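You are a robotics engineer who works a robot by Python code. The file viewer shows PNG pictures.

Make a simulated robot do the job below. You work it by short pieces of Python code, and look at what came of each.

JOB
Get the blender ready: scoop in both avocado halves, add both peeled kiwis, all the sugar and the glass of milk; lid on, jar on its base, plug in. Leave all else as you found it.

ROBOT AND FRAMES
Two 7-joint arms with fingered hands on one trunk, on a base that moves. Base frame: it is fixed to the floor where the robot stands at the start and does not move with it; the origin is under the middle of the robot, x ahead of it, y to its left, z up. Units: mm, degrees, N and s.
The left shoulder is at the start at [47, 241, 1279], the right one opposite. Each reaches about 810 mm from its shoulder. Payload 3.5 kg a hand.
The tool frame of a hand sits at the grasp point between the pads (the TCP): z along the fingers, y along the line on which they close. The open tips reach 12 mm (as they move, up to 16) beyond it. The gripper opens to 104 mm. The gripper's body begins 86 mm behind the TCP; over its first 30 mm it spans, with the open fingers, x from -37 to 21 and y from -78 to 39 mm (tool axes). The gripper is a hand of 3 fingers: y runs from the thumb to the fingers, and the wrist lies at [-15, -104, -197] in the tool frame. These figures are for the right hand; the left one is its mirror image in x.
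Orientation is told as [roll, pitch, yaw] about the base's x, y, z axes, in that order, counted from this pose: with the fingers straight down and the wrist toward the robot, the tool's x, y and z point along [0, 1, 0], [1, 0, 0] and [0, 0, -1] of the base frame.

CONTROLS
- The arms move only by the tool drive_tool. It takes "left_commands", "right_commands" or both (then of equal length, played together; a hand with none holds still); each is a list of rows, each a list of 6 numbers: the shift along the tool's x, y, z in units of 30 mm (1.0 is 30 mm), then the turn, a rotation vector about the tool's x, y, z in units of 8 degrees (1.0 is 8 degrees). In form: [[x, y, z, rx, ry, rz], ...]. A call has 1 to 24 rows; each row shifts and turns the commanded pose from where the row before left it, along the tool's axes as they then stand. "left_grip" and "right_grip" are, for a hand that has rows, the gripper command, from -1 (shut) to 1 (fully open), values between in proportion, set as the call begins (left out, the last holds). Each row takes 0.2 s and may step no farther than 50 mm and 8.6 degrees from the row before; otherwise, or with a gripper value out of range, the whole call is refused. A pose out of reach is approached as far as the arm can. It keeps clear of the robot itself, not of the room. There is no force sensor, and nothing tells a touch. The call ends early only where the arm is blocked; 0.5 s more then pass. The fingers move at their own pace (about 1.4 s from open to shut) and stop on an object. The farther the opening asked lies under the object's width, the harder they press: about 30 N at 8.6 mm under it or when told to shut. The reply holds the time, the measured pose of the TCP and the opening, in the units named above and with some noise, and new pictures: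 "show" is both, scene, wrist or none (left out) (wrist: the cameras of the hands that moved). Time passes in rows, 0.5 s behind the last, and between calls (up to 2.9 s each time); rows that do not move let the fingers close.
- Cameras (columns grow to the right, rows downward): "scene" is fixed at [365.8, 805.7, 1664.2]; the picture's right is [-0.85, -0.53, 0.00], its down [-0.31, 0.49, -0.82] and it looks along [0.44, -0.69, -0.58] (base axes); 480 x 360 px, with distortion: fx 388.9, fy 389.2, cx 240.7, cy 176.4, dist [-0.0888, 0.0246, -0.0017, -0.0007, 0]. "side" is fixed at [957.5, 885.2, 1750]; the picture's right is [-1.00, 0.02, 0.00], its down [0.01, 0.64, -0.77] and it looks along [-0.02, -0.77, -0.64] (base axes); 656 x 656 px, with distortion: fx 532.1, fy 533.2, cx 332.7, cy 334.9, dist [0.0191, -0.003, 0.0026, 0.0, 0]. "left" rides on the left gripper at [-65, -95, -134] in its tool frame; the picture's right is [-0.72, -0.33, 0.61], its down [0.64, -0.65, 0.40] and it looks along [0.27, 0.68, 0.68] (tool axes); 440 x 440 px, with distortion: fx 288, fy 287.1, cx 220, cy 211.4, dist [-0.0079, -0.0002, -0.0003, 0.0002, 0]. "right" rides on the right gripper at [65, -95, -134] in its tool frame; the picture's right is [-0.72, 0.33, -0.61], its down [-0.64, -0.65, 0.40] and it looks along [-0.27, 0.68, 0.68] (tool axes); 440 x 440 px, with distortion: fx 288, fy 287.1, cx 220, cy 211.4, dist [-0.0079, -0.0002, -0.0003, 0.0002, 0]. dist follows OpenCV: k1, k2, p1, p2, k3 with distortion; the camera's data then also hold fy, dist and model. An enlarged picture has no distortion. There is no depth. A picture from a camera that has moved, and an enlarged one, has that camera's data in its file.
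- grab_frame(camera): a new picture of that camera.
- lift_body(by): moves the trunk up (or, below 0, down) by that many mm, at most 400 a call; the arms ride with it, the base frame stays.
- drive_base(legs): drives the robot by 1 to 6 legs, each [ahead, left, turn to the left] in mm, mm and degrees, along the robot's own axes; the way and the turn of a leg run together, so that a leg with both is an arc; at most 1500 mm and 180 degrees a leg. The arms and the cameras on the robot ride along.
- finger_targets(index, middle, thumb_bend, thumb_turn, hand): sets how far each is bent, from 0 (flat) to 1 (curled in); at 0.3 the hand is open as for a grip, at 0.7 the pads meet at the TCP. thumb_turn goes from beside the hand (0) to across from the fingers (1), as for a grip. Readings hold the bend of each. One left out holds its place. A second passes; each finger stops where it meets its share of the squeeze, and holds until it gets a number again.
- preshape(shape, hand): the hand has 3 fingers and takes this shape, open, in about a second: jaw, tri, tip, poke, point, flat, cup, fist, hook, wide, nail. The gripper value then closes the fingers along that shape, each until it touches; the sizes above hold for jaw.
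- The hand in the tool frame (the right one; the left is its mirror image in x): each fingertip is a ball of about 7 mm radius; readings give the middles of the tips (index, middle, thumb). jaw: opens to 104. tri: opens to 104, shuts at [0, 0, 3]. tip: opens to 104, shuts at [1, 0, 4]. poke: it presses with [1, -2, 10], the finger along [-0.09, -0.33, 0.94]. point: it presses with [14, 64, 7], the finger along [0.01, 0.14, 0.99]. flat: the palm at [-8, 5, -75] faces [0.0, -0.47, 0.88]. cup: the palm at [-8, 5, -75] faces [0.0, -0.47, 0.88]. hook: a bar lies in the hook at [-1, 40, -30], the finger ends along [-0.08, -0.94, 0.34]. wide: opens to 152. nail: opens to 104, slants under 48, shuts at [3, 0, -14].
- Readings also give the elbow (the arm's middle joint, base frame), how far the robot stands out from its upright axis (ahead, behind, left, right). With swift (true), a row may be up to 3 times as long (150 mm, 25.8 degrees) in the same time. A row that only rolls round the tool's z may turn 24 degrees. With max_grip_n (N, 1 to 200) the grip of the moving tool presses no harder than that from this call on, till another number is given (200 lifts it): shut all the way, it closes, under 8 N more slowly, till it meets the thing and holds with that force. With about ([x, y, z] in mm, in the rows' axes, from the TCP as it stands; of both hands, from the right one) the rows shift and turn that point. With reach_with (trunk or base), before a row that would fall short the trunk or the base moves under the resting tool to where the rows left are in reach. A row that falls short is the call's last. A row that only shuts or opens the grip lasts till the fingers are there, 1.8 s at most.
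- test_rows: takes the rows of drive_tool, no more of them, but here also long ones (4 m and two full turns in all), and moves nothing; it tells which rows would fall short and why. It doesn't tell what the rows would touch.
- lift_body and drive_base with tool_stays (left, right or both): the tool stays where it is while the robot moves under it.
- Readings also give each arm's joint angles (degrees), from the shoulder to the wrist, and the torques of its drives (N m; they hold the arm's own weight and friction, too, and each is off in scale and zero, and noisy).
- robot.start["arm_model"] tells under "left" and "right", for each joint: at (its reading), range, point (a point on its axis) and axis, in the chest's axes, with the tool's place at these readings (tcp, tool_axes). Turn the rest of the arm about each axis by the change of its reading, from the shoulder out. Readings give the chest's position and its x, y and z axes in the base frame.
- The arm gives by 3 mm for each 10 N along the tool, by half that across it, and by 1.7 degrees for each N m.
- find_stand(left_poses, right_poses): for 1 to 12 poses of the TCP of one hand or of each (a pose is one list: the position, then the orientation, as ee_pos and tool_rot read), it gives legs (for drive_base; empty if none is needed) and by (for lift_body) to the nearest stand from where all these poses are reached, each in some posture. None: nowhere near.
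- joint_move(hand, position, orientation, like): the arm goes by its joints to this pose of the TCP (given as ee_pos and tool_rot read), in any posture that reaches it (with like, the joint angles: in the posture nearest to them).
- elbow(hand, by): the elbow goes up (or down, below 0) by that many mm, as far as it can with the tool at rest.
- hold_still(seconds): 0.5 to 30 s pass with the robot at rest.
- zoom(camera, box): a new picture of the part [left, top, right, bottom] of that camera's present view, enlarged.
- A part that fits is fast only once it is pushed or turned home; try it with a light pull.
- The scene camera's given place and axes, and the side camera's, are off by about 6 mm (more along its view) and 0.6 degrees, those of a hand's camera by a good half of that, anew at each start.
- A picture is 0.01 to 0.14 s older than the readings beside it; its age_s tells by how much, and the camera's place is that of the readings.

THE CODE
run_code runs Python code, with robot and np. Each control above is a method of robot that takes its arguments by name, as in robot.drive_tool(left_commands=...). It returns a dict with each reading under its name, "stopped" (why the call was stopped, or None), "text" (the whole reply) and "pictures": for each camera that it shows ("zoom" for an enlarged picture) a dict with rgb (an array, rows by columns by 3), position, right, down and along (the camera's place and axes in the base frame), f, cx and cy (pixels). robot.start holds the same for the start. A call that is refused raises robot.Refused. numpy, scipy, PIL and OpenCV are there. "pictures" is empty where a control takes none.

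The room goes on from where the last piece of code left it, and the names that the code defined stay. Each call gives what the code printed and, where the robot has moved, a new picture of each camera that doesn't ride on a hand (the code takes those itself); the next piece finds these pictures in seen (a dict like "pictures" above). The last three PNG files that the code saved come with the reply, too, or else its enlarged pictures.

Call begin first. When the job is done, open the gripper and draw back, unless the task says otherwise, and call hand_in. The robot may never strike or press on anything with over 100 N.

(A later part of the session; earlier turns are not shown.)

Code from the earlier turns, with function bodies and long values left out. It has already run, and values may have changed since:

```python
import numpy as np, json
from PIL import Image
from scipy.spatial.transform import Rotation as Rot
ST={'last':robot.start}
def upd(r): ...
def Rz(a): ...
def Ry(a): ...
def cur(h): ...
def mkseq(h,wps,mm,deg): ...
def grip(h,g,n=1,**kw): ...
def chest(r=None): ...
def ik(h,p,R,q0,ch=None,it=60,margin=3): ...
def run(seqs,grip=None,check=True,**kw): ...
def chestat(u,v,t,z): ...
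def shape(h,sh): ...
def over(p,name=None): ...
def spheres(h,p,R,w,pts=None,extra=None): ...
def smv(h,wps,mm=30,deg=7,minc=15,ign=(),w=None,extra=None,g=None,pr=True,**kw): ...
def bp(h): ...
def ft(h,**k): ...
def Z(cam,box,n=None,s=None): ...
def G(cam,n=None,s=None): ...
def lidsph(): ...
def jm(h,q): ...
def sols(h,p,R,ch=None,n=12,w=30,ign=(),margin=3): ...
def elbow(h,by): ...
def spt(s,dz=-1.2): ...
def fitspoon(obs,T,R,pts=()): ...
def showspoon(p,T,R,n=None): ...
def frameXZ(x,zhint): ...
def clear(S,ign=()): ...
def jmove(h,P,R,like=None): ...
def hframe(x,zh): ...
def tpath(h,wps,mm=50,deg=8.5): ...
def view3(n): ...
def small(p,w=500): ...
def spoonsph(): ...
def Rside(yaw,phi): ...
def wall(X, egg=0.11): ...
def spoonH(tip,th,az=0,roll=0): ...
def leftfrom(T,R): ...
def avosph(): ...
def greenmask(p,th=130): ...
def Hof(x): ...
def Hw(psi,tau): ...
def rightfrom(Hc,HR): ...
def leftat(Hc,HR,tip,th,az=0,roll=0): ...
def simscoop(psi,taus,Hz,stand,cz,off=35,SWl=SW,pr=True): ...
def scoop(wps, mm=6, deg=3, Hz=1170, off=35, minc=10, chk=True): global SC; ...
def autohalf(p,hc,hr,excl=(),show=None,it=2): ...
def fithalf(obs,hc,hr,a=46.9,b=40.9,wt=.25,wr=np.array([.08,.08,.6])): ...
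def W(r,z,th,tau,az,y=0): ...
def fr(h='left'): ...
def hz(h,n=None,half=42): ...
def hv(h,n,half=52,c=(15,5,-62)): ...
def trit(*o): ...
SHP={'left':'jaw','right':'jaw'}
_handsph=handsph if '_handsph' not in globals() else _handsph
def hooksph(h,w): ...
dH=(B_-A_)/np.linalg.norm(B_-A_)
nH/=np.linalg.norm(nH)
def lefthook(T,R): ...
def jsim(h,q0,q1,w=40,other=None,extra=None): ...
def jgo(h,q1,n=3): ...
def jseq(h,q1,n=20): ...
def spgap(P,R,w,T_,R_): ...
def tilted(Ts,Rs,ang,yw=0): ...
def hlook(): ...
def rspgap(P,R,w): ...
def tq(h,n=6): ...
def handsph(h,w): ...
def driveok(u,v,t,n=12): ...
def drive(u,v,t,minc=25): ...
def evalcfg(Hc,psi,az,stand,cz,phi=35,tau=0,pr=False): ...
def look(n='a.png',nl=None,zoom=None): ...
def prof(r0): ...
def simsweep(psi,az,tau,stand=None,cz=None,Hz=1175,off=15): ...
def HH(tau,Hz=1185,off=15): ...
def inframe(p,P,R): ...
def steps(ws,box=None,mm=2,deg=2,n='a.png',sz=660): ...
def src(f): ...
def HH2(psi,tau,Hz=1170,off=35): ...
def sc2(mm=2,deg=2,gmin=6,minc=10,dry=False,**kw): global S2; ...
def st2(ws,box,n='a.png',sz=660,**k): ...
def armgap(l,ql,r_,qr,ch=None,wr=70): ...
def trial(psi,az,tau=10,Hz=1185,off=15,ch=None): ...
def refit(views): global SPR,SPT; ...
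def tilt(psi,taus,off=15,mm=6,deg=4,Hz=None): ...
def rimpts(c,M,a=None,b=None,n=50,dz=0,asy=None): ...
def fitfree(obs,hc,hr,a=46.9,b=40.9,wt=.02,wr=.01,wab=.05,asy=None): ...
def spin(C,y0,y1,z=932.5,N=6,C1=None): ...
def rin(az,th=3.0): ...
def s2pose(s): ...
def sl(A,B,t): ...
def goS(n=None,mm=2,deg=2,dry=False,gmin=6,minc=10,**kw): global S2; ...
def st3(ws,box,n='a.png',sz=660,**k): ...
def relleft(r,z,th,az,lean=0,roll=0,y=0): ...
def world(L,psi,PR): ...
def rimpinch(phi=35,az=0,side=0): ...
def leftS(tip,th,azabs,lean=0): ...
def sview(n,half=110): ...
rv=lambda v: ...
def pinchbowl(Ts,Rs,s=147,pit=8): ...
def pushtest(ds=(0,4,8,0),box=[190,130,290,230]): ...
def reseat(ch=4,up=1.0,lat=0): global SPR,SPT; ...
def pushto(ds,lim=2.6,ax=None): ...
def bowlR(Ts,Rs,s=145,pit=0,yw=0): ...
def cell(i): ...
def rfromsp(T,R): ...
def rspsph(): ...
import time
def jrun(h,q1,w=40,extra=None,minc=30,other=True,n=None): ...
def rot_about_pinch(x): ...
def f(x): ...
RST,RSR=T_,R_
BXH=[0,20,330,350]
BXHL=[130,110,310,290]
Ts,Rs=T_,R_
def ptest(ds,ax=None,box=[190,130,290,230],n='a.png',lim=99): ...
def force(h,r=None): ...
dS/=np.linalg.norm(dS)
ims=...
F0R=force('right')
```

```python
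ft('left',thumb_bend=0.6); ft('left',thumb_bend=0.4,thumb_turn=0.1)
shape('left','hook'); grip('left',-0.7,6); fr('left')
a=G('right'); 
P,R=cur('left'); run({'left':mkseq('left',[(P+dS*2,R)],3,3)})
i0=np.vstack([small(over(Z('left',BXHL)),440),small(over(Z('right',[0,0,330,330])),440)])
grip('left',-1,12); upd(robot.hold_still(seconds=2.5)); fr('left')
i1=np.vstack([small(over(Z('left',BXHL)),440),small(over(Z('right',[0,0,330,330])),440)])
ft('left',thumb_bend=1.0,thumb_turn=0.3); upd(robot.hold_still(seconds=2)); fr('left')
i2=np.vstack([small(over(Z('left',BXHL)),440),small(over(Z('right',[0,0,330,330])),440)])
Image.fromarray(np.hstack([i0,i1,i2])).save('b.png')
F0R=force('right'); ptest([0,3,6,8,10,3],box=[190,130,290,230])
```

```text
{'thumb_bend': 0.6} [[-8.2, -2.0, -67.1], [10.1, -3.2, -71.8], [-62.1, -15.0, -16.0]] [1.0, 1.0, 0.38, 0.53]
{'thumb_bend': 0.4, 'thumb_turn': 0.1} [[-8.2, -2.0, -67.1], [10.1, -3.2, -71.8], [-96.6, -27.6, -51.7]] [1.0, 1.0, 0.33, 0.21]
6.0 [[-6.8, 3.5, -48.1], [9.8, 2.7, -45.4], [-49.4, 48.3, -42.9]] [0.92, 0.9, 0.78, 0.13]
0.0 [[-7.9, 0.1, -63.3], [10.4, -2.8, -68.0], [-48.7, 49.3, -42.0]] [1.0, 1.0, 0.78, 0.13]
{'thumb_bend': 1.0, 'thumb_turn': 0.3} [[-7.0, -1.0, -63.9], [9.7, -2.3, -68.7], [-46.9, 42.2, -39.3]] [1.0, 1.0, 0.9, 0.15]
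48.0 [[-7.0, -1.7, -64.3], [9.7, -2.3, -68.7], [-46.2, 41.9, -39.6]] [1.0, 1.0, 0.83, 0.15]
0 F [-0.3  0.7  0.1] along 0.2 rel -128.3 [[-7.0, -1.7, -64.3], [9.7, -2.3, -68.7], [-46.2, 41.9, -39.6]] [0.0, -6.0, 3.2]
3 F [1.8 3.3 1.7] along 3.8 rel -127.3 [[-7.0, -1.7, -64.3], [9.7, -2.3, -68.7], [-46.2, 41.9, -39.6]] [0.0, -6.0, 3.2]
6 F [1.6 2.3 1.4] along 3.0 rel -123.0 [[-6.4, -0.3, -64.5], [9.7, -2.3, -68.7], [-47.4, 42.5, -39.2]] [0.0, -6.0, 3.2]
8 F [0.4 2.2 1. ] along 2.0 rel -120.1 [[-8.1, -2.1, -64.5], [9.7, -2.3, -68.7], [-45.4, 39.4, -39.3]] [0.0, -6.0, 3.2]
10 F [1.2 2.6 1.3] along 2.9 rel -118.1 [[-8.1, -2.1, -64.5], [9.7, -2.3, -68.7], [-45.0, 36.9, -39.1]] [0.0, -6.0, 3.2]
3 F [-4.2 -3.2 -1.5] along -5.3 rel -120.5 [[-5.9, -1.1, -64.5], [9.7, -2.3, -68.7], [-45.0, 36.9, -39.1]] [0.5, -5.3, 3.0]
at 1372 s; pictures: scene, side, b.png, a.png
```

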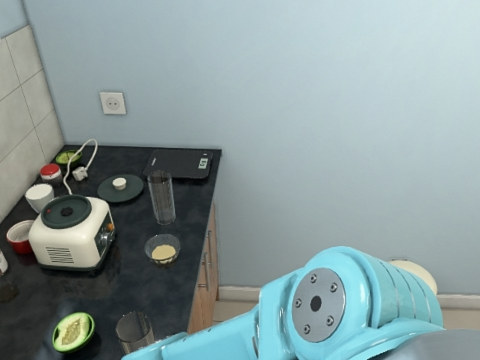

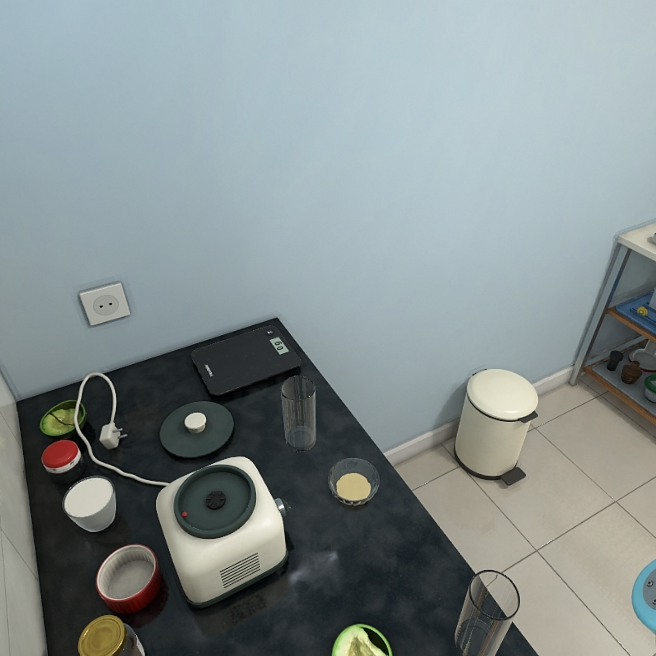

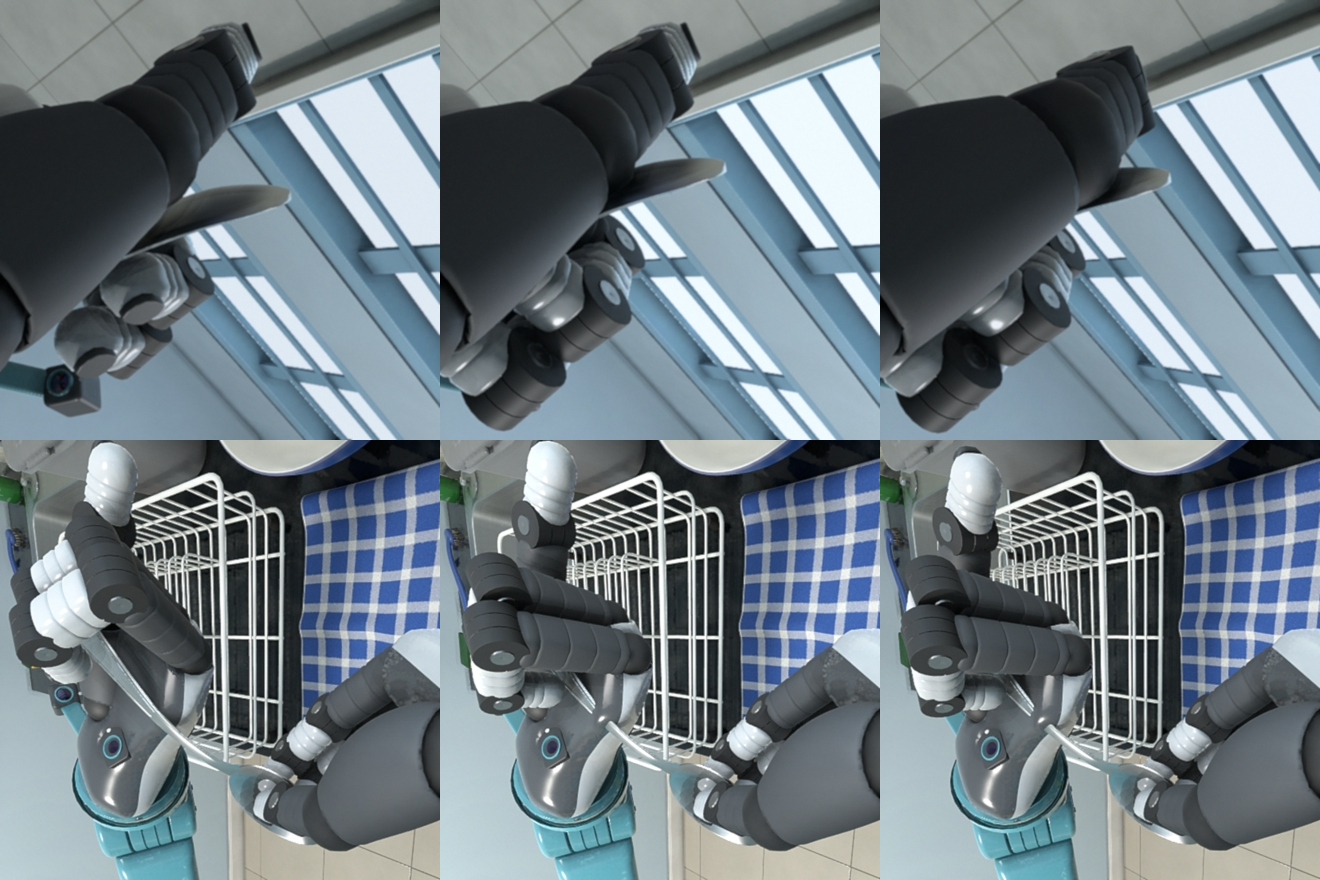

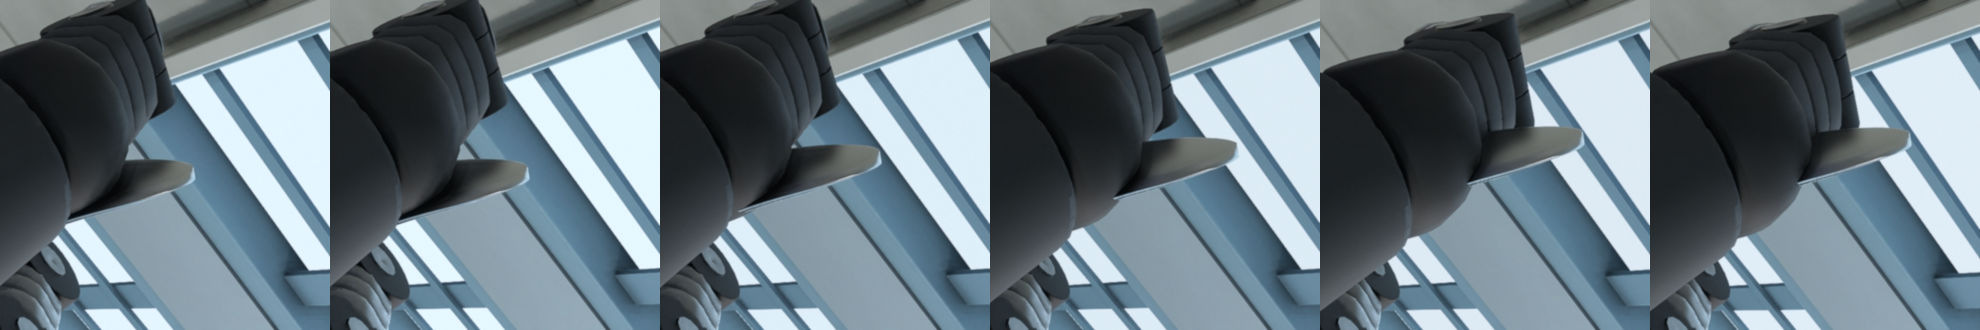

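```python
ft('left',thumb_bend=0.6,thumb_turn=0.1); shape('left','hook'); grip('left',-0.2,5); grip('right',-1,1,max_grip_n=12)
P,R=cur('left')
smv('left',[(P+R@(-nH*3-dH*10),R),(P+R@(-nH*6-dH*60),R),(P+R@(-nH*6-dH*130),R)],6,3,w=16)
a=Z('right',[0,70,320,390]); showspoon(a,a['P']+a['R']@RST,a['R']@RSR,'a.png')
shape('left','jaw'); SHP['left']='jaw'; fr('left')
for k in (dict(index=.5,middle=.5,thumb_bend=.6,thumb_turn=1.),dict(thumb_bend=.75),dict(thumb_bend=.85),dict(thumb_bend=.92),dict(thumb_bend=1.0)):
    ft('left',**k); upd(robot.hold_still(seconds=.7)); fr('left')
G('left','b.png'); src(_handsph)
```

```text
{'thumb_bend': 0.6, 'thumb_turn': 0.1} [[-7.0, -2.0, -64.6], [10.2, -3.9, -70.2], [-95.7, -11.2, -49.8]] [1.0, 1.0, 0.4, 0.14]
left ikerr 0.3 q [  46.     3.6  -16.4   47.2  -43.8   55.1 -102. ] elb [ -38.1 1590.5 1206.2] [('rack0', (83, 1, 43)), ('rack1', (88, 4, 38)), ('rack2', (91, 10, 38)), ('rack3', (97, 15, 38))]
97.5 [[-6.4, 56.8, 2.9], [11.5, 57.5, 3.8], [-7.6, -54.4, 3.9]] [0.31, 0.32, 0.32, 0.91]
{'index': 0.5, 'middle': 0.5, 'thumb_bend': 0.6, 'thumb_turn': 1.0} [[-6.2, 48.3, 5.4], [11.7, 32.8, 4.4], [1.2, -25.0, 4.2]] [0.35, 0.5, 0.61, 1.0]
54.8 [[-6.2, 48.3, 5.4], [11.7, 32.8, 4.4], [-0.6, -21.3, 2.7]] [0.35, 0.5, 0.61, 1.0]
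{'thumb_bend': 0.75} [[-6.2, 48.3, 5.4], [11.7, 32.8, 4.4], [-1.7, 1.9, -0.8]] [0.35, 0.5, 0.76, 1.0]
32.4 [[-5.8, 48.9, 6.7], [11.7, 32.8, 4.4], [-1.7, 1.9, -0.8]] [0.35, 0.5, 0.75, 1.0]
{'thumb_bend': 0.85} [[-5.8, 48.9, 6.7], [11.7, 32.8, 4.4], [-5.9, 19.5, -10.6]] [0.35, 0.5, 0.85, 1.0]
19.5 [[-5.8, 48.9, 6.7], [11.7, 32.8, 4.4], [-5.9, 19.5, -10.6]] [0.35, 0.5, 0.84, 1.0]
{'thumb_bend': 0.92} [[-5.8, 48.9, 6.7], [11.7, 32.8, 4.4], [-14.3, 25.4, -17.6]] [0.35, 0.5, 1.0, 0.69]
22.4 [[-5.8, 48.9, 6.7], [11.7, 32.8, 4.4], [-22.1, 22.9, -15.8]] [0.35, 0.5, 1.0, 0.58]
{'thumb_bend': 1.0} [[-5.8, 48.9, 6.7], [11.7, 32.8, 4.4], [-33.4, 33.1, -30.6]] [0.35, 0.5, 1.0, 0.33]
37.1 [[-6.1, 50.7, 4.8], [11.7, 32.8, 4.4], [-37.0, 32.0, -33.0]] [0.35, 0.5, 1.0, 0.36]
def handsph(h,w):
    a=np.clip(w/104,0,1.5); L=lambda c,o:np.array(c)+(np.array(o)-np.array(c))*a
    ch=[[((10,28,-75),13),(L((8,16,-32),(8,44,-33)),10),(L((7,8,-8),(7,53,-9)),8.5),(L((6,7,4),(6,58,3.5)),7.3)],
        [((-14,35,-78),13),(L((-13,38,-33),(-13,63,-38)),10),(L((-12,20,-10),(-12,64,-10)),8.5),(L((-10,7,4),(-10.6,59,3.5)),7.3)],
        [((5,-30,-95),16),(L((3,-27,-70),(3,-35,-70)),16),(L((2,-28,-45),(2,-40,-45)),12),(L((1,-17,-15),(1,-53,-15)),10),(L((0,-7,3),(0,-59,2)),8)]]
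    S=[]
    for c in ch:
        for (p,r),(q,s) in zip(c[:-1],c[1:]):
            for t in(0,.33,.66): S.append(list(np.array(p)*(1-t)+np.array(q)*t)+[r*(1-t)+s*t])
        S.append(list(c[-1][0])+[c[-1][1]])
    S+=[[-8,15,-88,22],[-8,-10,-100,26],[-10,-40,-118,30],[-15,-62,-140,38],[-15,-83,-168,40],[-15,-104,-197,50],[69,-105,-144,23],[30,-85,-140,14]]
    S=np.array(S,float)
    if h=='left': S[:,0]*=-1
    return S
at 1392 s; pictures: scene, side, a.png, b.png
```

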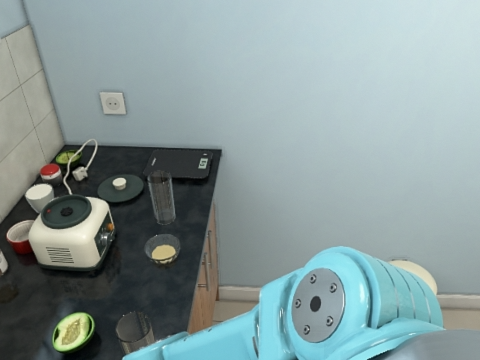

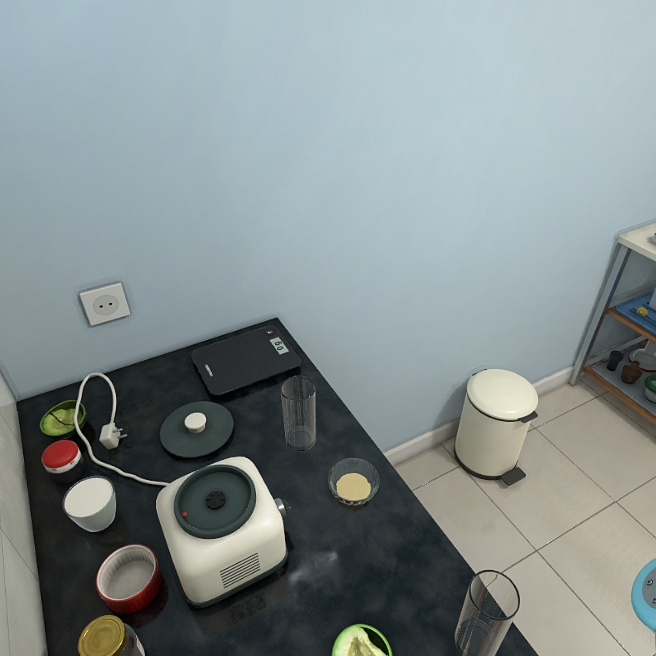

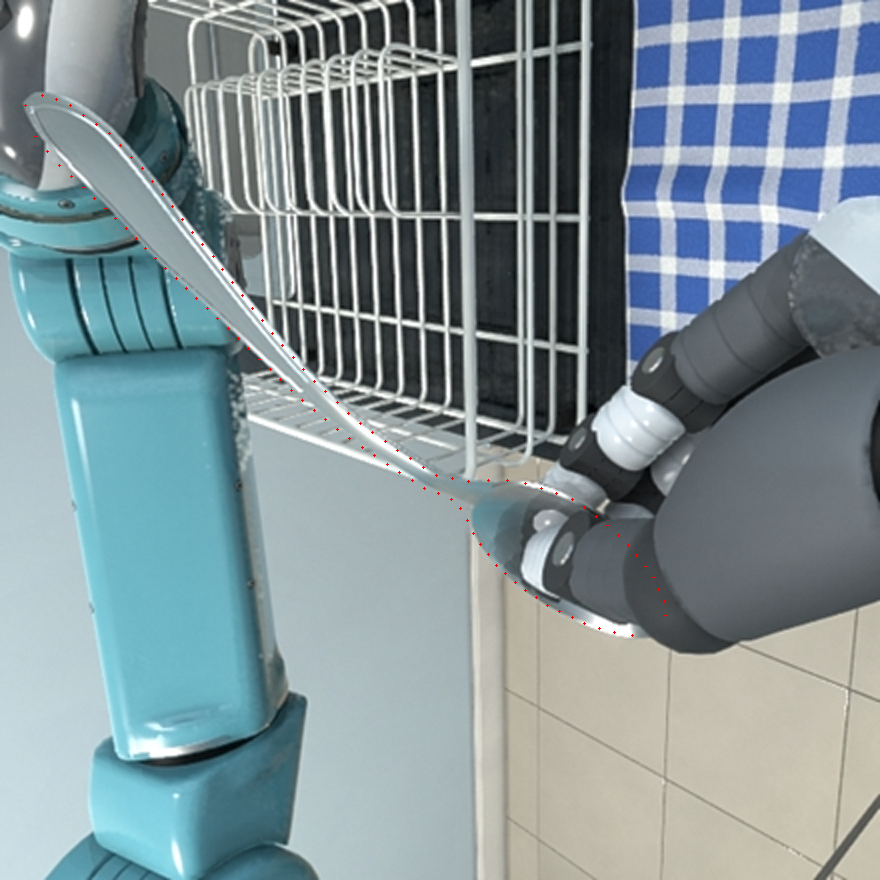

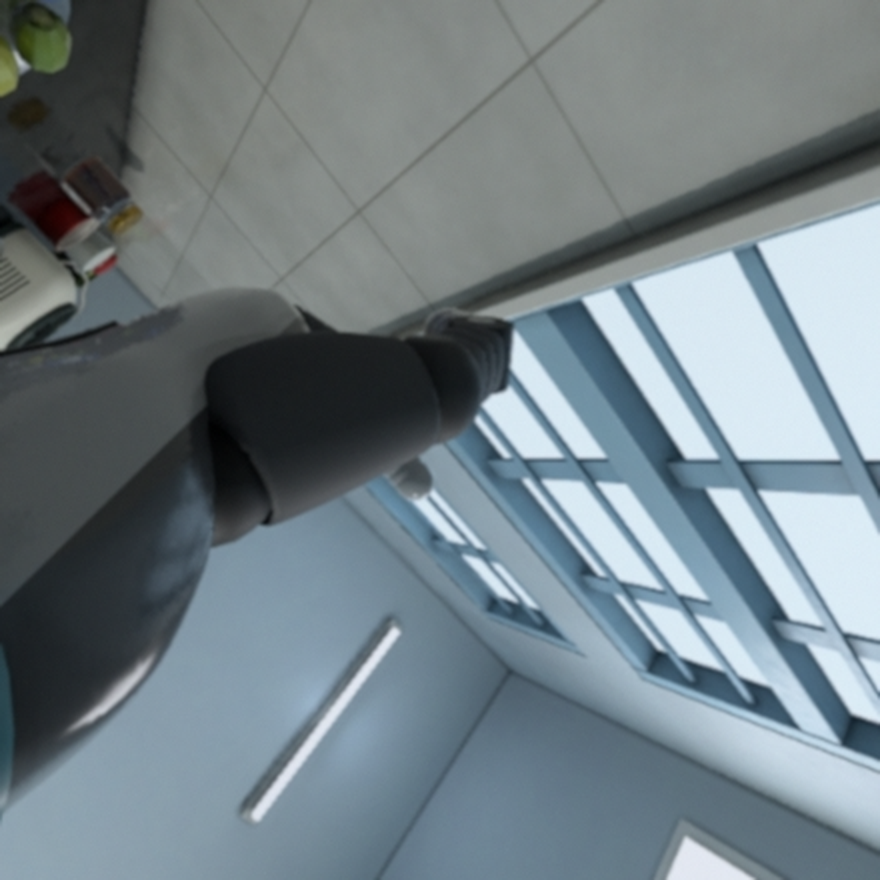

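```python
for sh in ('fist','hook','cup','poke','point','nail','tip'):
    shape('left',sh); upd(robot.hold_still(seconds=.7)); print(sh,'open',end=' '); fr('left')
    grip('left',-1,10); upd(robot.hold_still(seconds=1.5)); print('   shut',end=' '); fr('left')
shape('left','hook'); SHP['left']='hook'
```

```text
fist open 0.0 [[-4.8, -5.6, -57.8], [9.2, -7.0, -56.8], [-20.1, 18.3, -19.5]] [1.0, 1.0, 0.85, 0.84]
   shut 0.0 [[-4.8, -5.6, -57.8], [9.2, -7.0, -56.8], [-20.1, 18.3, -19.5]] [1.0, 1.0, 0.85, 0.84]
hook open 39.9 [[-7.8, 33.0, -16.7], [11.4, 36.7, -9.7], [-49.1, 47.9, -40.8]] [0.59, 0.53, 0.75, 0.14]
   shut 0.2 [[-7.9, 0.1, -65.2], [9.9, -1.7, -68.5], [-38.7, 53.2, -43.5]] [1.0, 1.0, 0.81, 0.13]
cup open 59.8 [[-18.8, 98.5, -28.4], [8.1, 110.1, -24.1], [-54.0, 41.0, -35.2]] [0.0, 0.0, 0.74, 0.24]
   shut 0.0 [[-8.2, 12.6, -4.5], [10.2, 14.2, 2.1], [-51.4, 42.7, -35.5]] [0.72, 0.67, 0.76, 0.17]
poke open 0.0 [[-2.2, 0.9, 2.6], [8.6, -3.0, -47.1], [-5.2, -3.7, -41.2]] [0.71, 0.93, 1.0, 1.0]
   shut 0.0 [[-2.2, 0.9, 2.6], [8.6, -3.0, -47.1], [-5.2, -3.7, -41.2]] [0.71, 0.93, 1.0, 1.0]
point open 0.0 [[-13.1, 59.3, 2.4], [9.9, -7.4, -57.6], [-17.7, 32.0, -26.6]] [0.29, 1.0, 0.99, 0.87]
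   shut 0.0 [[-13.1, 59.3, 2.4], [9.9, -7.4, -57.6], [-17.7, 32.0, -26.6]] [0.29, 1.0, 0.99, 0.87]
nail open 95.7 [[-0.5, 56.6, 2.7], [8.9, -3.7, -47.2], [0.5, -59.2, 1.7]] [0.31, 0.93, 0.33, 0.97]
   shut 0.0 [[-3.9, 3.2, -13.9], [8.7, -2.9, -49.9], [-2.2, -6.6, -14.3]] [0.77, 0.95, 0.51, 1.0]
tip open 101.7 [[-0.4, 57.3, 2.0], [8.6, -4.1, -47.1], [-0.4, -59.6, 2.0]] [0.3, 0.93, 0.32, 0.97]
   shut 0.1 [[-5.2, -14.0, -3.4], [8.8, -1.2, -56.8], [5.8, 9.3, -4.0]] [0.76, 1.0, 0.78, 1.0]
at 1446 s; pictures: scene, side
```

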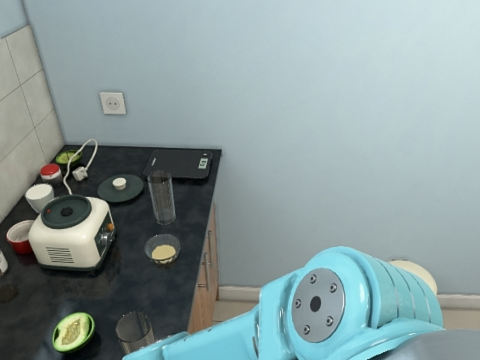

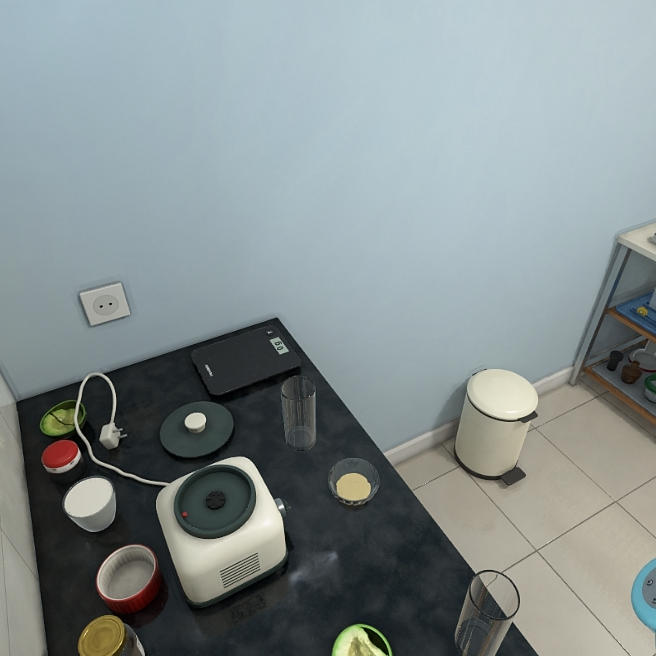

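```python
grip('left',-0.2,6); fr('left')
RST2=np.array([140.4,13.9,15.3]); c_=np.array([-1.5,0,3.5])
v0=RST-c_; v1=RST2-c_; ax_=np.cross(v0,v1); Qx=Rot.from_rotvec(ax_/np.linalg.norm(ax_)*np.arcsin(np.linalg.norm(ax_)/np.linalg.norm(v0)/np.linalg.norm(v1))).as_matrix()
RST,RSR=RST2,Qx@RSR
a=G('right'); Ts,Rs=a['P']+a['R']@RST,a['R']@RSR
RA=np.array([[0.81,-0.03,0.59],[0.27,0.9,-0.33],[-0.53,0.43,0.73]]); RA=Rot.from_matrix(RA).as_matrix(); TA=np.array([-46.5,-10,-51.5])
def seatpose(ch=0,lat=0,up=0,yaw=0):
    R_=RA@Rz(yaw); T_=TA+RA@spt(50)-R_@spt(50)+dH*ch+RA[:,1]*lat+RA[:,2]*up; Rl=Rs@R_.T; return Ts-Rl@T_,Rl
OFL=cur('left')[0]-bp('left')[0]
Pl,Rl=seatpose(6,5)
smv('left',[(Pl+Rl@(dH*d-nH*n_)+OFL,Rl) for d,n_ in ((-110,7),(-60,6),(-30,5),(-4,3),(0,1))],6,3,w=16)
def slip(ds=(2,4,6,8,10,12,14)):
    global F0R
    F0R=force('right'); p,R=cur('right'); ax=-Rs@(spt(60)-spt(30)); ax/=np.linalg.norm(ax); out=[]; r0=(bp('right')[0]-bp('left')[0])@ax
    for d in ds:
        run({'right':[(p+ax*d,R)]*2},check=False); f_=(force('right')-F0R)@ax; out.append((d,round(f_,1),round((bp('right')[0]-bp('left')[0])@ax-r0,1)))
        if f_>8.5 or (len(out)>1 and f_<max(o[1] for o in out)-1.2): break
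    print(out); return p,R
def tryseat(**k):
    Pl,Rl=seatpose(**k); smv('left',[(Pl+OFL,Rl)],3,2,w=6,pr=False); grip('left',-1,12,max_grip_n=200); upd(robot.hold_still(seconds=1.5)); print(k,end=' '); fr('left')
    i1=small(over(Z('left',BXHL)),400); i2=small(over(Z('right',[0,20,250,270])),400)
    p,R=slip(); i3=small(over(Z('left',BXHL)),400)
    grip('left',-0.7,6); run({'right':[(p,R)]*2},check=False); return np.vstack([i1,i2,i3])
grip('left',-0.7,4); grip('right',-1,1,max_grip_n=15)
ims=[tryseat(ch=6,lat=5),tryseat(ch=6,lat=9,up=1),tryseat(ch=6,lat=0)]
Image.fromarray(np.hstack(ims)).save('a.png'); fr('right')
```

```text
16.2 [[-6.8, 9.2, -36.7], [10.2, 9.3, -33.4], [-49.0, 48.6, -41.9]] [0.83, 0.82, 0.79, 0.13]
left ikerr 0.1 q [ 22.4   5.6 -21.2  84.4 -48.   39.7 -97.4] elb [-136.5 1581.8 1129.8] [('rack0', (84, 19, 43)), ('rack1', (90, 20, 38)), ('rack2', (92, 14, 38)), ('rack3', (98, 6, 38))]
{'ch': 6, 'lat': 5} 0.1 [[-6.9, 0.0, -63.9], [10.1, -1.8, -67.0], [-49.6, 48.3, -41.6]] [1.0, 1.0, 0.34, 0.13]
[(2, np.float64(2.5), np.float64(1.9)), (4, np.float64(3.4), np.float64(3.5)), (6, np.float64(3.8), np.float64(6.3)), (8, np.float64(3.9), np.float64(7.2)), (10, np.float64(5.1), np.float64(9.4)), (12, np.float64(6.6), np.float64(10.1)), (14, np.float64(8.4), np.float64(11.5))]
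{'ch': 6, 'lat': 9, 'up': 1} 0.1 [[-7.8, 0.0, -63.8], [10.1, -2.3, -67.8], [-49.9, 48.1, -41.8]] [1.0, 1.0, 0.74, 0.13]
[(2, np.float64(2.3), np.float64(1.0)), (4, np.float64(5.4), np.float64(1.1)), (6, np.float64(6.0), np.float64(2.2)), (8, np.float64(1.2), np.float64(7.5))]
{'ch': 6, 'lat': 0} 0.0 [[-8.4, 0.7, -64.6], [10.1, -2.7, -68.7], [-49.8, 48.5, -41.7]] [1.0, 1.0, 0.76, 0.13]
[(2, np.float64(2.4), np.float64(1.1)), (4, np.float64(3.4), np.float64(2.4)), (6, np.float64(1.8), np.float64(5.5))]
0.0 [[6.0, 5.2, 3.4], [-12.9, 4.3, 3.8], [-0.3, -6.5, 3.2]] [0.71, 0.71, 0.7, 1.0]
at 1489 s; pictures: scene, side, a.png
```

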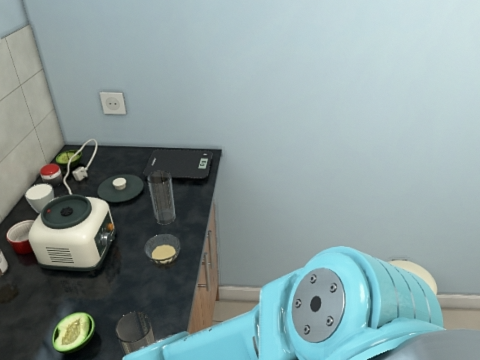

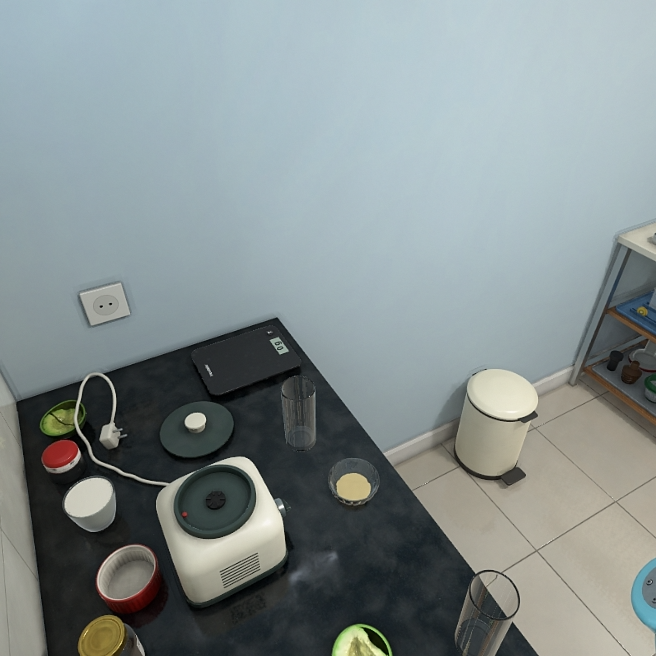

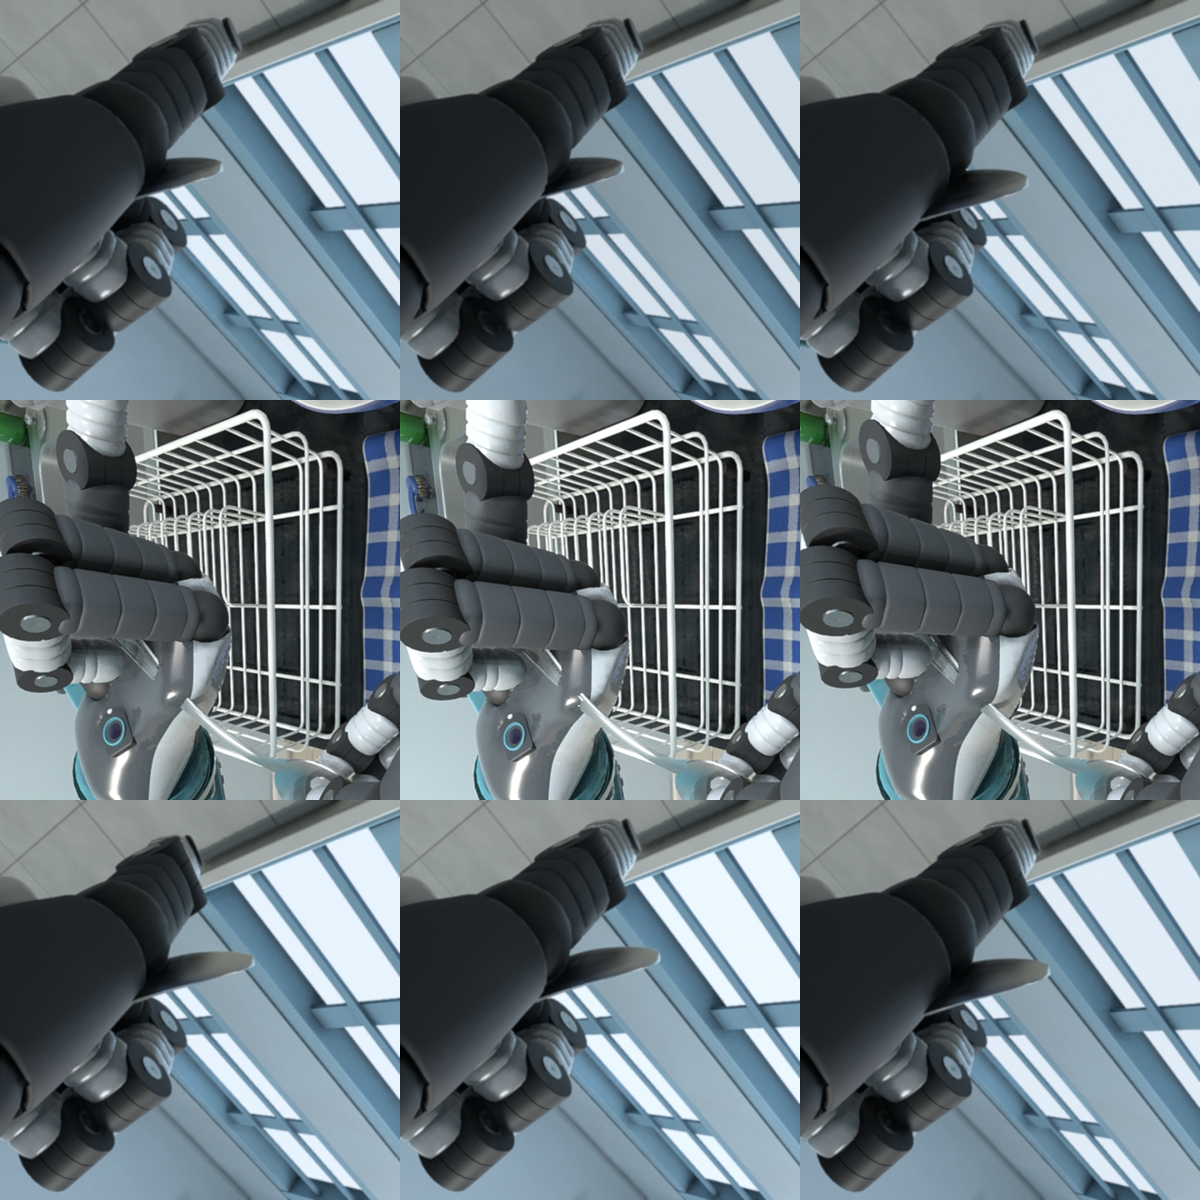

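```python
def slip(ds=(2,4,6,8,10,12,14),lim=11,back=True):
    global F0R
    F0R=force('right'); p,R=cur('right'); ax=-Rs@(spt(60)-spt(30)); ax/=np.linalg.norm(ax); out=[]; r0=(bp('right')[0]-bp('left')[0])@ax
    for d in ds:
        run({'right':[(p+ax*d,R)]*2},check=False); F=force('right')-F0R; f_=F@ax; out.append((d,float(round(f_,1)),float(round((bp('right')[0]-bp('left')[0])@ax-r0,1)),(Rs.T@F)[1:].round(1).tolist()))
        if f_>lim: break
    for o in out: print(o)
    return p,R
Pl,Rl=seatpose(ch=6,lat=5); smv('left',[(Pl+OFL,Rl)],3,2,w=6,pr=False); grip('left',-1,12,max_grip_n=200); upd(robot.hold_still(seconds=1.5)); fr('left')
i1=small(over(Z('left',BXHL)),600)
p_,R_=slip((3,6,9,11,13,15,17,19),lim=10); fr('left'); fr('right')
i3=small(over(Z('left',BXHL)),600); a=Z('right',BXH); i2=small(showspoon(a,a['P']+a['R']@RST,a['R']@RSR),600)
Image.fromarray(np.hstack([i1,i3,i2])).save('a.png')
```

```text
0.1 [[-7.5, 0.1, -63.2], [9.1, -3.2, -68.0], [-49.1, 48.7, -42.7]] [1.0, 1.0, 0.76, 0.13]
(3, 0.9, 3.4, [0.2, -0.3])
(6, 2.2, 6.7, [-0.0, -0.3])
(9, 4.8, 8.6, [-0.4, -1.3])
(11, 6.5, 9.3, [-0.1, -1.2])
(13, 6.5, 11.0, [0.5, -0.1])
(15, 9.0, 12.7, [-0.5, -1.4])
(17, 4.1, 15.3, [-0.1, -0.4])
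(19, 5.5, 17.5, [-1.0, -1.6])
0.1 [[-8.1, -0.8, -65.3], [9.6, -2.2, -68.1], [-48.4, 48.0, -42.7]] [1.0, 1.0, 0.76, 0.13]
0.0 [[4.7, 5.1, 2.6], [-12.2, 2.9, 2.5], [-1.4, -6.4, 3.3]] [0.71, 0.71, 0.7, 1.0]
at 1500 s; pictures: scene, side, a.png
```

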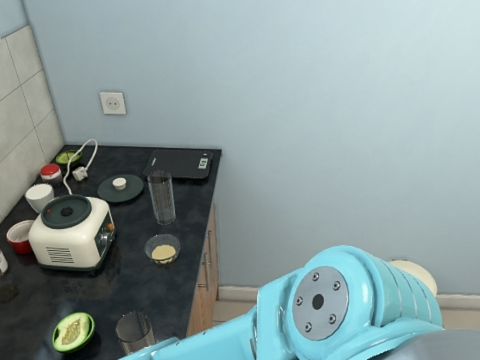

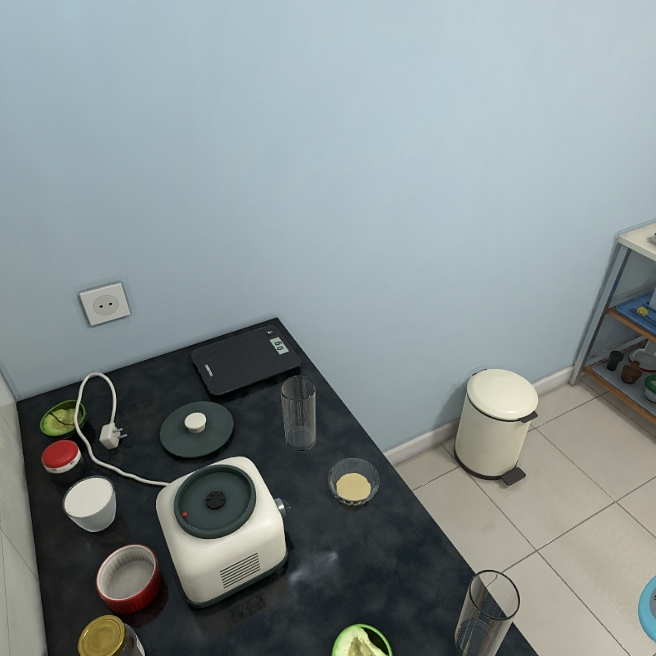

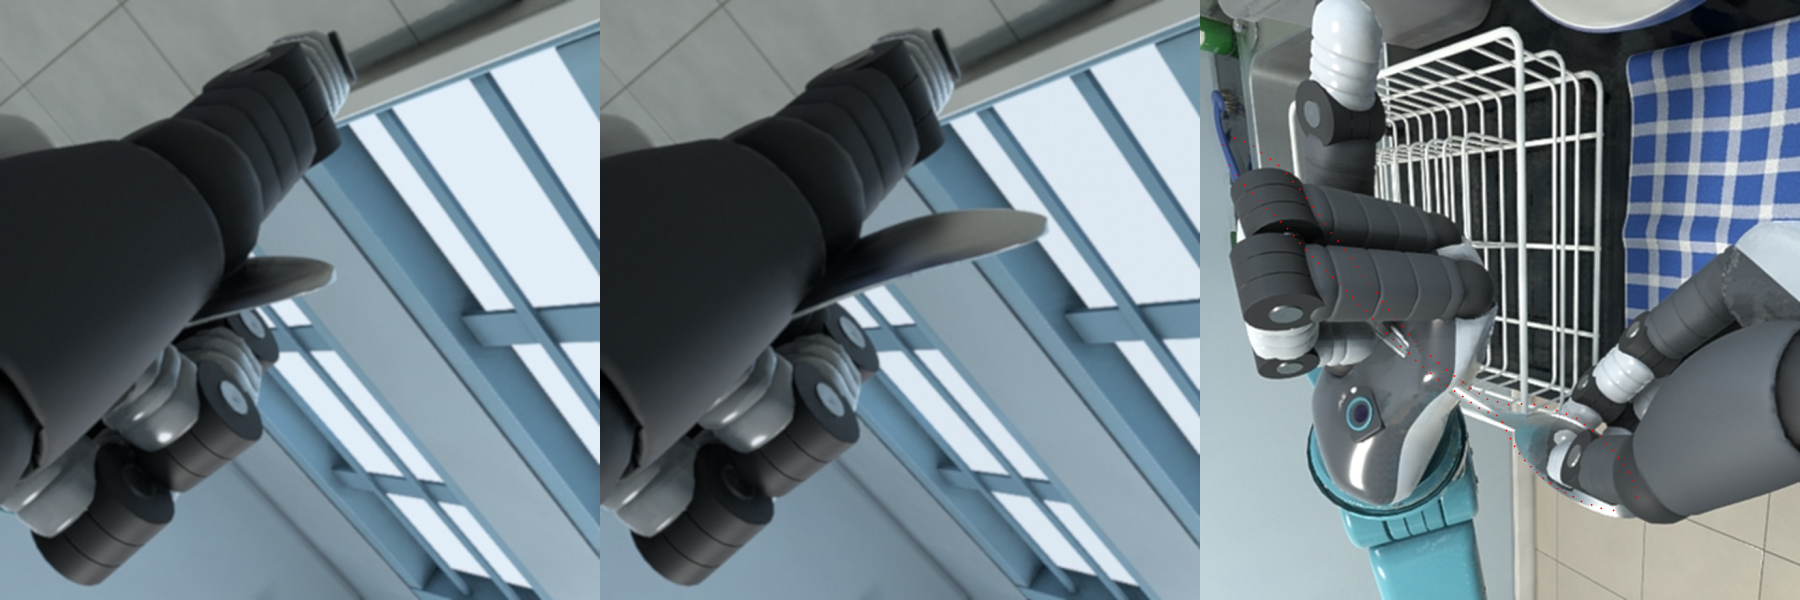

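```python
grip('left',-0.7,6); run({'right':[(p_,R_)]*3},check=False)
Pl,Rl=seatpose(ch=2,lat=5); smv('left',[(Pl+OFL,Rl)],3,2,w=6,pr=False); grip('left',-1,12,max_grip_n=200); upd(robot.hold_still(seconds=1.5)); fr('left')
i1=small(over(Z('left',BXHL)),600)
p2,R2=slip((2,4,5,6,7,8,9),lim=5.5); fr('left')
p3,R3=cur('right'); ax=-Rs@(spt(60)-spt(30)); ax/=np.linalg.norm(ax)
i2=small(over(Z('left',BXHL)),600)
for d in (3,5,6,7,8):
    run({'right':[(p3-ax*d,R3)]*2},check=False); f_=(force('right')-F0R)@ax; print(d,f_.round(1))
    if f_<-1.8: break
i3=small(over(Z('left',BXHL)),600)
Image.fromarray(np.hstack([i1,i2,i3])).save('a.png')
```

```text
dev left [-1.5  2.2  1.6] 0.3
0.1 [[-6.9, -1.1, -65.2], [10.4, -2.2, -68.4], [-48.6, 48.0, -42.0]] [1.0, 1.0, 0.78, 0.13]
(2, 2.3, 1.7, [-0.4, -0.4])
(4, 2.8, 3.0, [-0.9, -0.8])
(5, 3.2, 4.2, [-0.9, -0.6])
(6, 4.8, 5.6, [-0.4, -0.3])
(7, 4.9, 5.7, [-0.4, -0.2])
(8, 3.0, 7.7, [-0.5, -0.5])
(9, 3.4, 9.6, [-1.0, -1.4])
0.1 [[-7.7, -0.3, -64.8], [10.4, -2.2, -68.4], [-48.6, 48.0, -42.0]] [1.0, 1.0, 0.78, 0.13]
3 -1.5
5 -2.1
at 1513 s; pictures: scene, side, a.png
```

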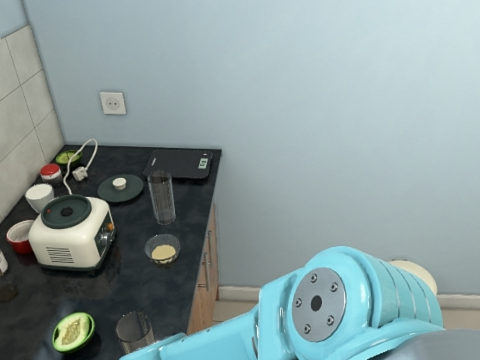

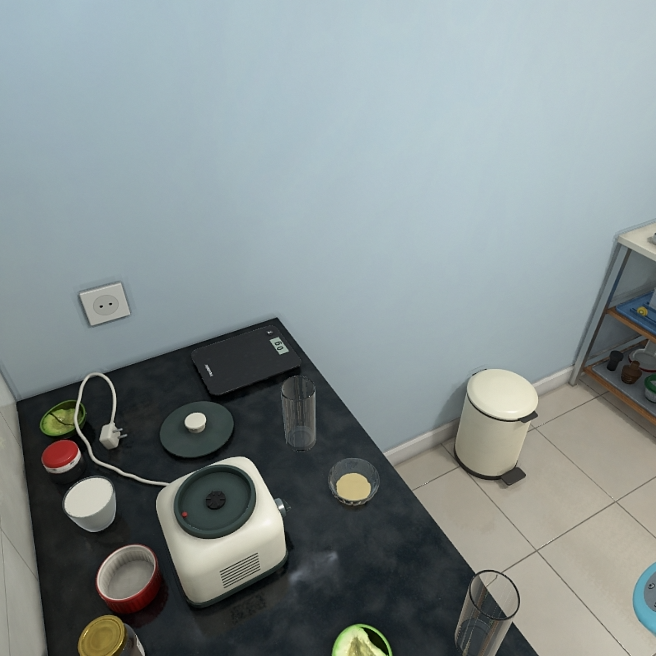

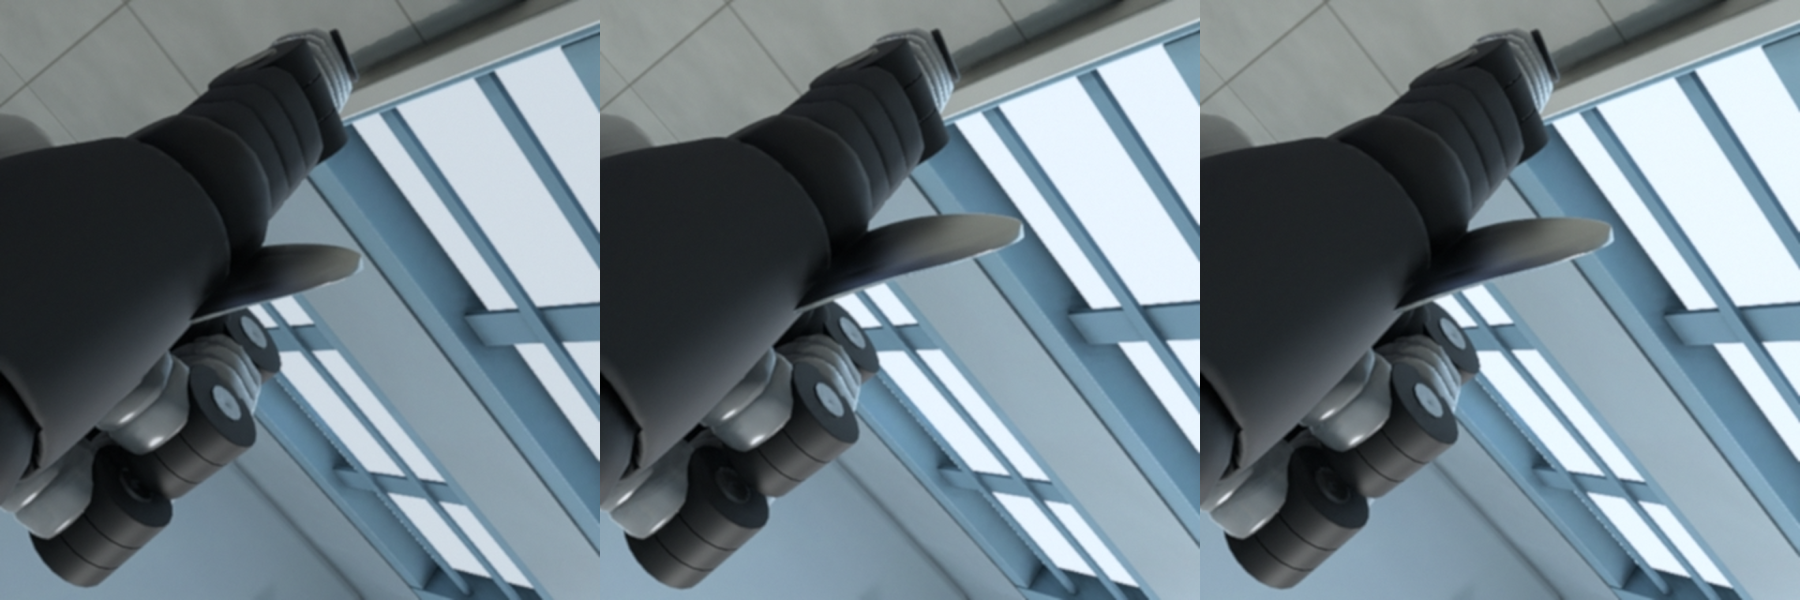

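```python
def penseat(flip,sp=76,ty=-6,x0=1.5):
    # straight handle section runs from the palm (y=ty) to the pinch
    d=np.array([0,-ty,78.]); d/=np.linalg.norm(d); n=np.array([0,d[2],-d[1]])*(-1 if flip else 1)
    Rh_=np.array([d,np.cross(n,d),n]).T; R_=Rh_@Ry(13.2)
    return np.array([x0,-0.5,3.5])-R_@spt(sp),R_
for fl in (0,1):
    T_,R_=penseat(fl); print(fl,[(T_+R_@spt(s)).round().tolist() for s in (0,18,50,76,118,167)])
SHP['left']='jaw'
def scoopcheck(fl,st_,psi,az=0,tau=0,Hz=1175):
    T_,R_=penseat(fl); ch=chestat(*st_); out=[]; q=None
    Hc,HR=HH2(psi,tau,Hz,15)
    for r,z,th in ((44,10,0),(43,-4,-5),(35,-20,10),(18,-30,30),(0,-31,48),(-15,-27,60)):
        Ts_,Rs_=spoonH(Rz(az)@[r,0,z],th,az,0); Ts_,Rs_=Hc+HR@Ts_,HR@Rs_; Rl=Rs_@R_.T; Pl=Ts_-Rl@T_
        if q is None:
            s=sols('left',Pl,Rl,ch,n=8)
            if not s: return None
            q=s[0][2]
        q,e,ea,pts=ik('left',Pl,Rl,q,ch); out.append(round(jm('left',q)) if e<1 and ea<.5 else -1)
    return out,q.round().tolist()
for fl in (0,1):
  for st_ in ((-257,1157,0,1400),(-257,1157,0,1500)):
    for psi in (60,90,120): print(fl,st_,psi,scoopcheck(fl,st_,psi))
```

```text
0 [[2.0, -2.0, -74.0], [2.0, -5.0, -56.0], [2.0, -2.0, -23.0], [2.0, -1.0, 4.0], [2.0, -11.0, 44.0], [2.0, -19.0, 93.0]]
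1 [[2.0, -11.0, -73.0], [2.0, -6.0, -56.0], [2.0, -3.0, -23.0], [2.0, -0.0, 4.0], [2.0, 17.0, 42.0], [2.0, 31.0, 89.0]]
0 (-257, 1157, 0, 1400) 60 None
0 (-257, 1157, 0, 1400) 90 ([36, 36, 41, 37, 26, -1], [63.0, 9.0, -38.0, 15.0, 144.0, -94.0, -106.0])
0 (-257, 1157, 0, 1400) 120 ([34, 32, 45, 45, 46, 37], [22.0, 14.0, -13.0, 87.0, 116.0, -47.0, -86.0])
0 (-257, 1157, 0, 1500) 60 None
0 (-257, 1157, 0, 1500) 90 ([38, 34, 40, 27, -1, -1], [49.0, 13.0, -38.0, 29.0, 144.0, -87.0, -110.0])
0 (-257, 1157, 0, 1500) 120 ([40, 37, 44, 47, 39, 31], [22.0, 8.0, -10.0, 64.0, 124.0, -58.0, -108.0])
1 (-257, 1157, 0, 1400) 60 ([17, 16, 21, -1, -1, -1], [84.0, 9.0, -79.0, 25.0, -62.0, 96.0, -103.0])
1 (-257, 1157, 0, 1400) 90 ([10, 3, 17, 30, 42, 47], [80.0, 31.0, -80.0, 67.0, 115.0, -68.0, 118.0])
1 (-257, 1157, 0, 1400) 120 ([3, -1, 24, 29, 27, 26], [106.0, 38.0, -121.0, 102.0, -82.0, 26.0, -1.0])
1 (-257, 1157, 0, 1500) 60 ([18, 16, 20, -1, -1, -1], [76.0, -0.0, -62.0, 5.0, -84.0, 95.0, -117.0])
1 (-257, 1157, 0, 1500) 90 ([15, 3, 21, 33, 43, 47], [64.0, 24.0, -69.0, 54.0, -76.0, 68.0, -73.0])
1 (-257, 1157, 0, 1500) 120 ([8, -1, 21, 42, 52, 51], [69.0, 39.0, -90.0, 93.0, -103.0, 37.0, -7.0])
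at 1513 s; pictures: none, as the robot has not moved
```

```python
PT0,PR0=penseat(0); res=[]; ch=chest(); qR=np.array(ST['last']['right_joint angles']); t0=time.time()
for cz in (1400,1500):
 ch=chestat(-250,1294,10,cz)
 for th in (0,30,60,90):
  for az in (20,50,80,110,140):
    for ro in (-120,-90,-60,-30,0,30):
        tip=[170,1330,1160.]
        T,R=spoonH(tip,th,az,ro); Rl=R@PR0.T; l=(T-Rl@PT0,Rl); r=rfromsp(T,R)
        if r[1][0,2]<-.75 or Rl[0,2]<-.5: continue
        cl=min(v[0] for v in clear(spheres('left',*l,40)).values()); cr=min(v[0] for v in clear(spheres('right',*r,10)).values())
        if min(cl,cr)<25: continue
        b=sols('right',*r,ch,n=3)
        if not b: continue
        a=sols('left',*l,ch,n=4)
        if not a: continue
        res.append((min(a[0][0],b[0][0],a[0][1]/1.5,b[0][1]/1.5),cz,th,az,ro,a[0][2].round().tolist(),b[0][2].round().tolist()))
for x in sorted(res,key=lambda x:-x[0])[:20]: print(x)
print(time.time()-t0,qR)
```

```text
(12, 1400, 30, 80, 30, [103.0, 8.0, -135.0, 50.0, 19.0, 94.0, 49.0], [34.0, 22.0, -27.0, 90.0, -87.0, 72.0, -142.0])
(9, 1400, 90, 140, 30, [-1.0, 17.0, -22.0, 94.0, -29.0, 67.0, 23.0], [108.0, -12.0, -138.0, 55.0, 147.0, -79.0, 4.0])
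(5, 1500, 30, 80, 30, [86.0, 0.0, -142.0, 31.0, 21.0, 100.0, 42.0], [29.0, 18.0, -28.0, 73.0, -86.0, 70.0, -161.0])
(3, 1500, 90, 140, 30, [5.0, 10.0, -22.0, 63.0, -32.0, 86.0, 12.0], [91.0, -16.0, -144.0, 39.0, 145.0, -76.0, -0.0])
17.571977376937866 [ 36.   21.  -30.8  94.6  80.4 -75.   89.1]
at 1513 s; pictures: none, as the robot has not moved
```

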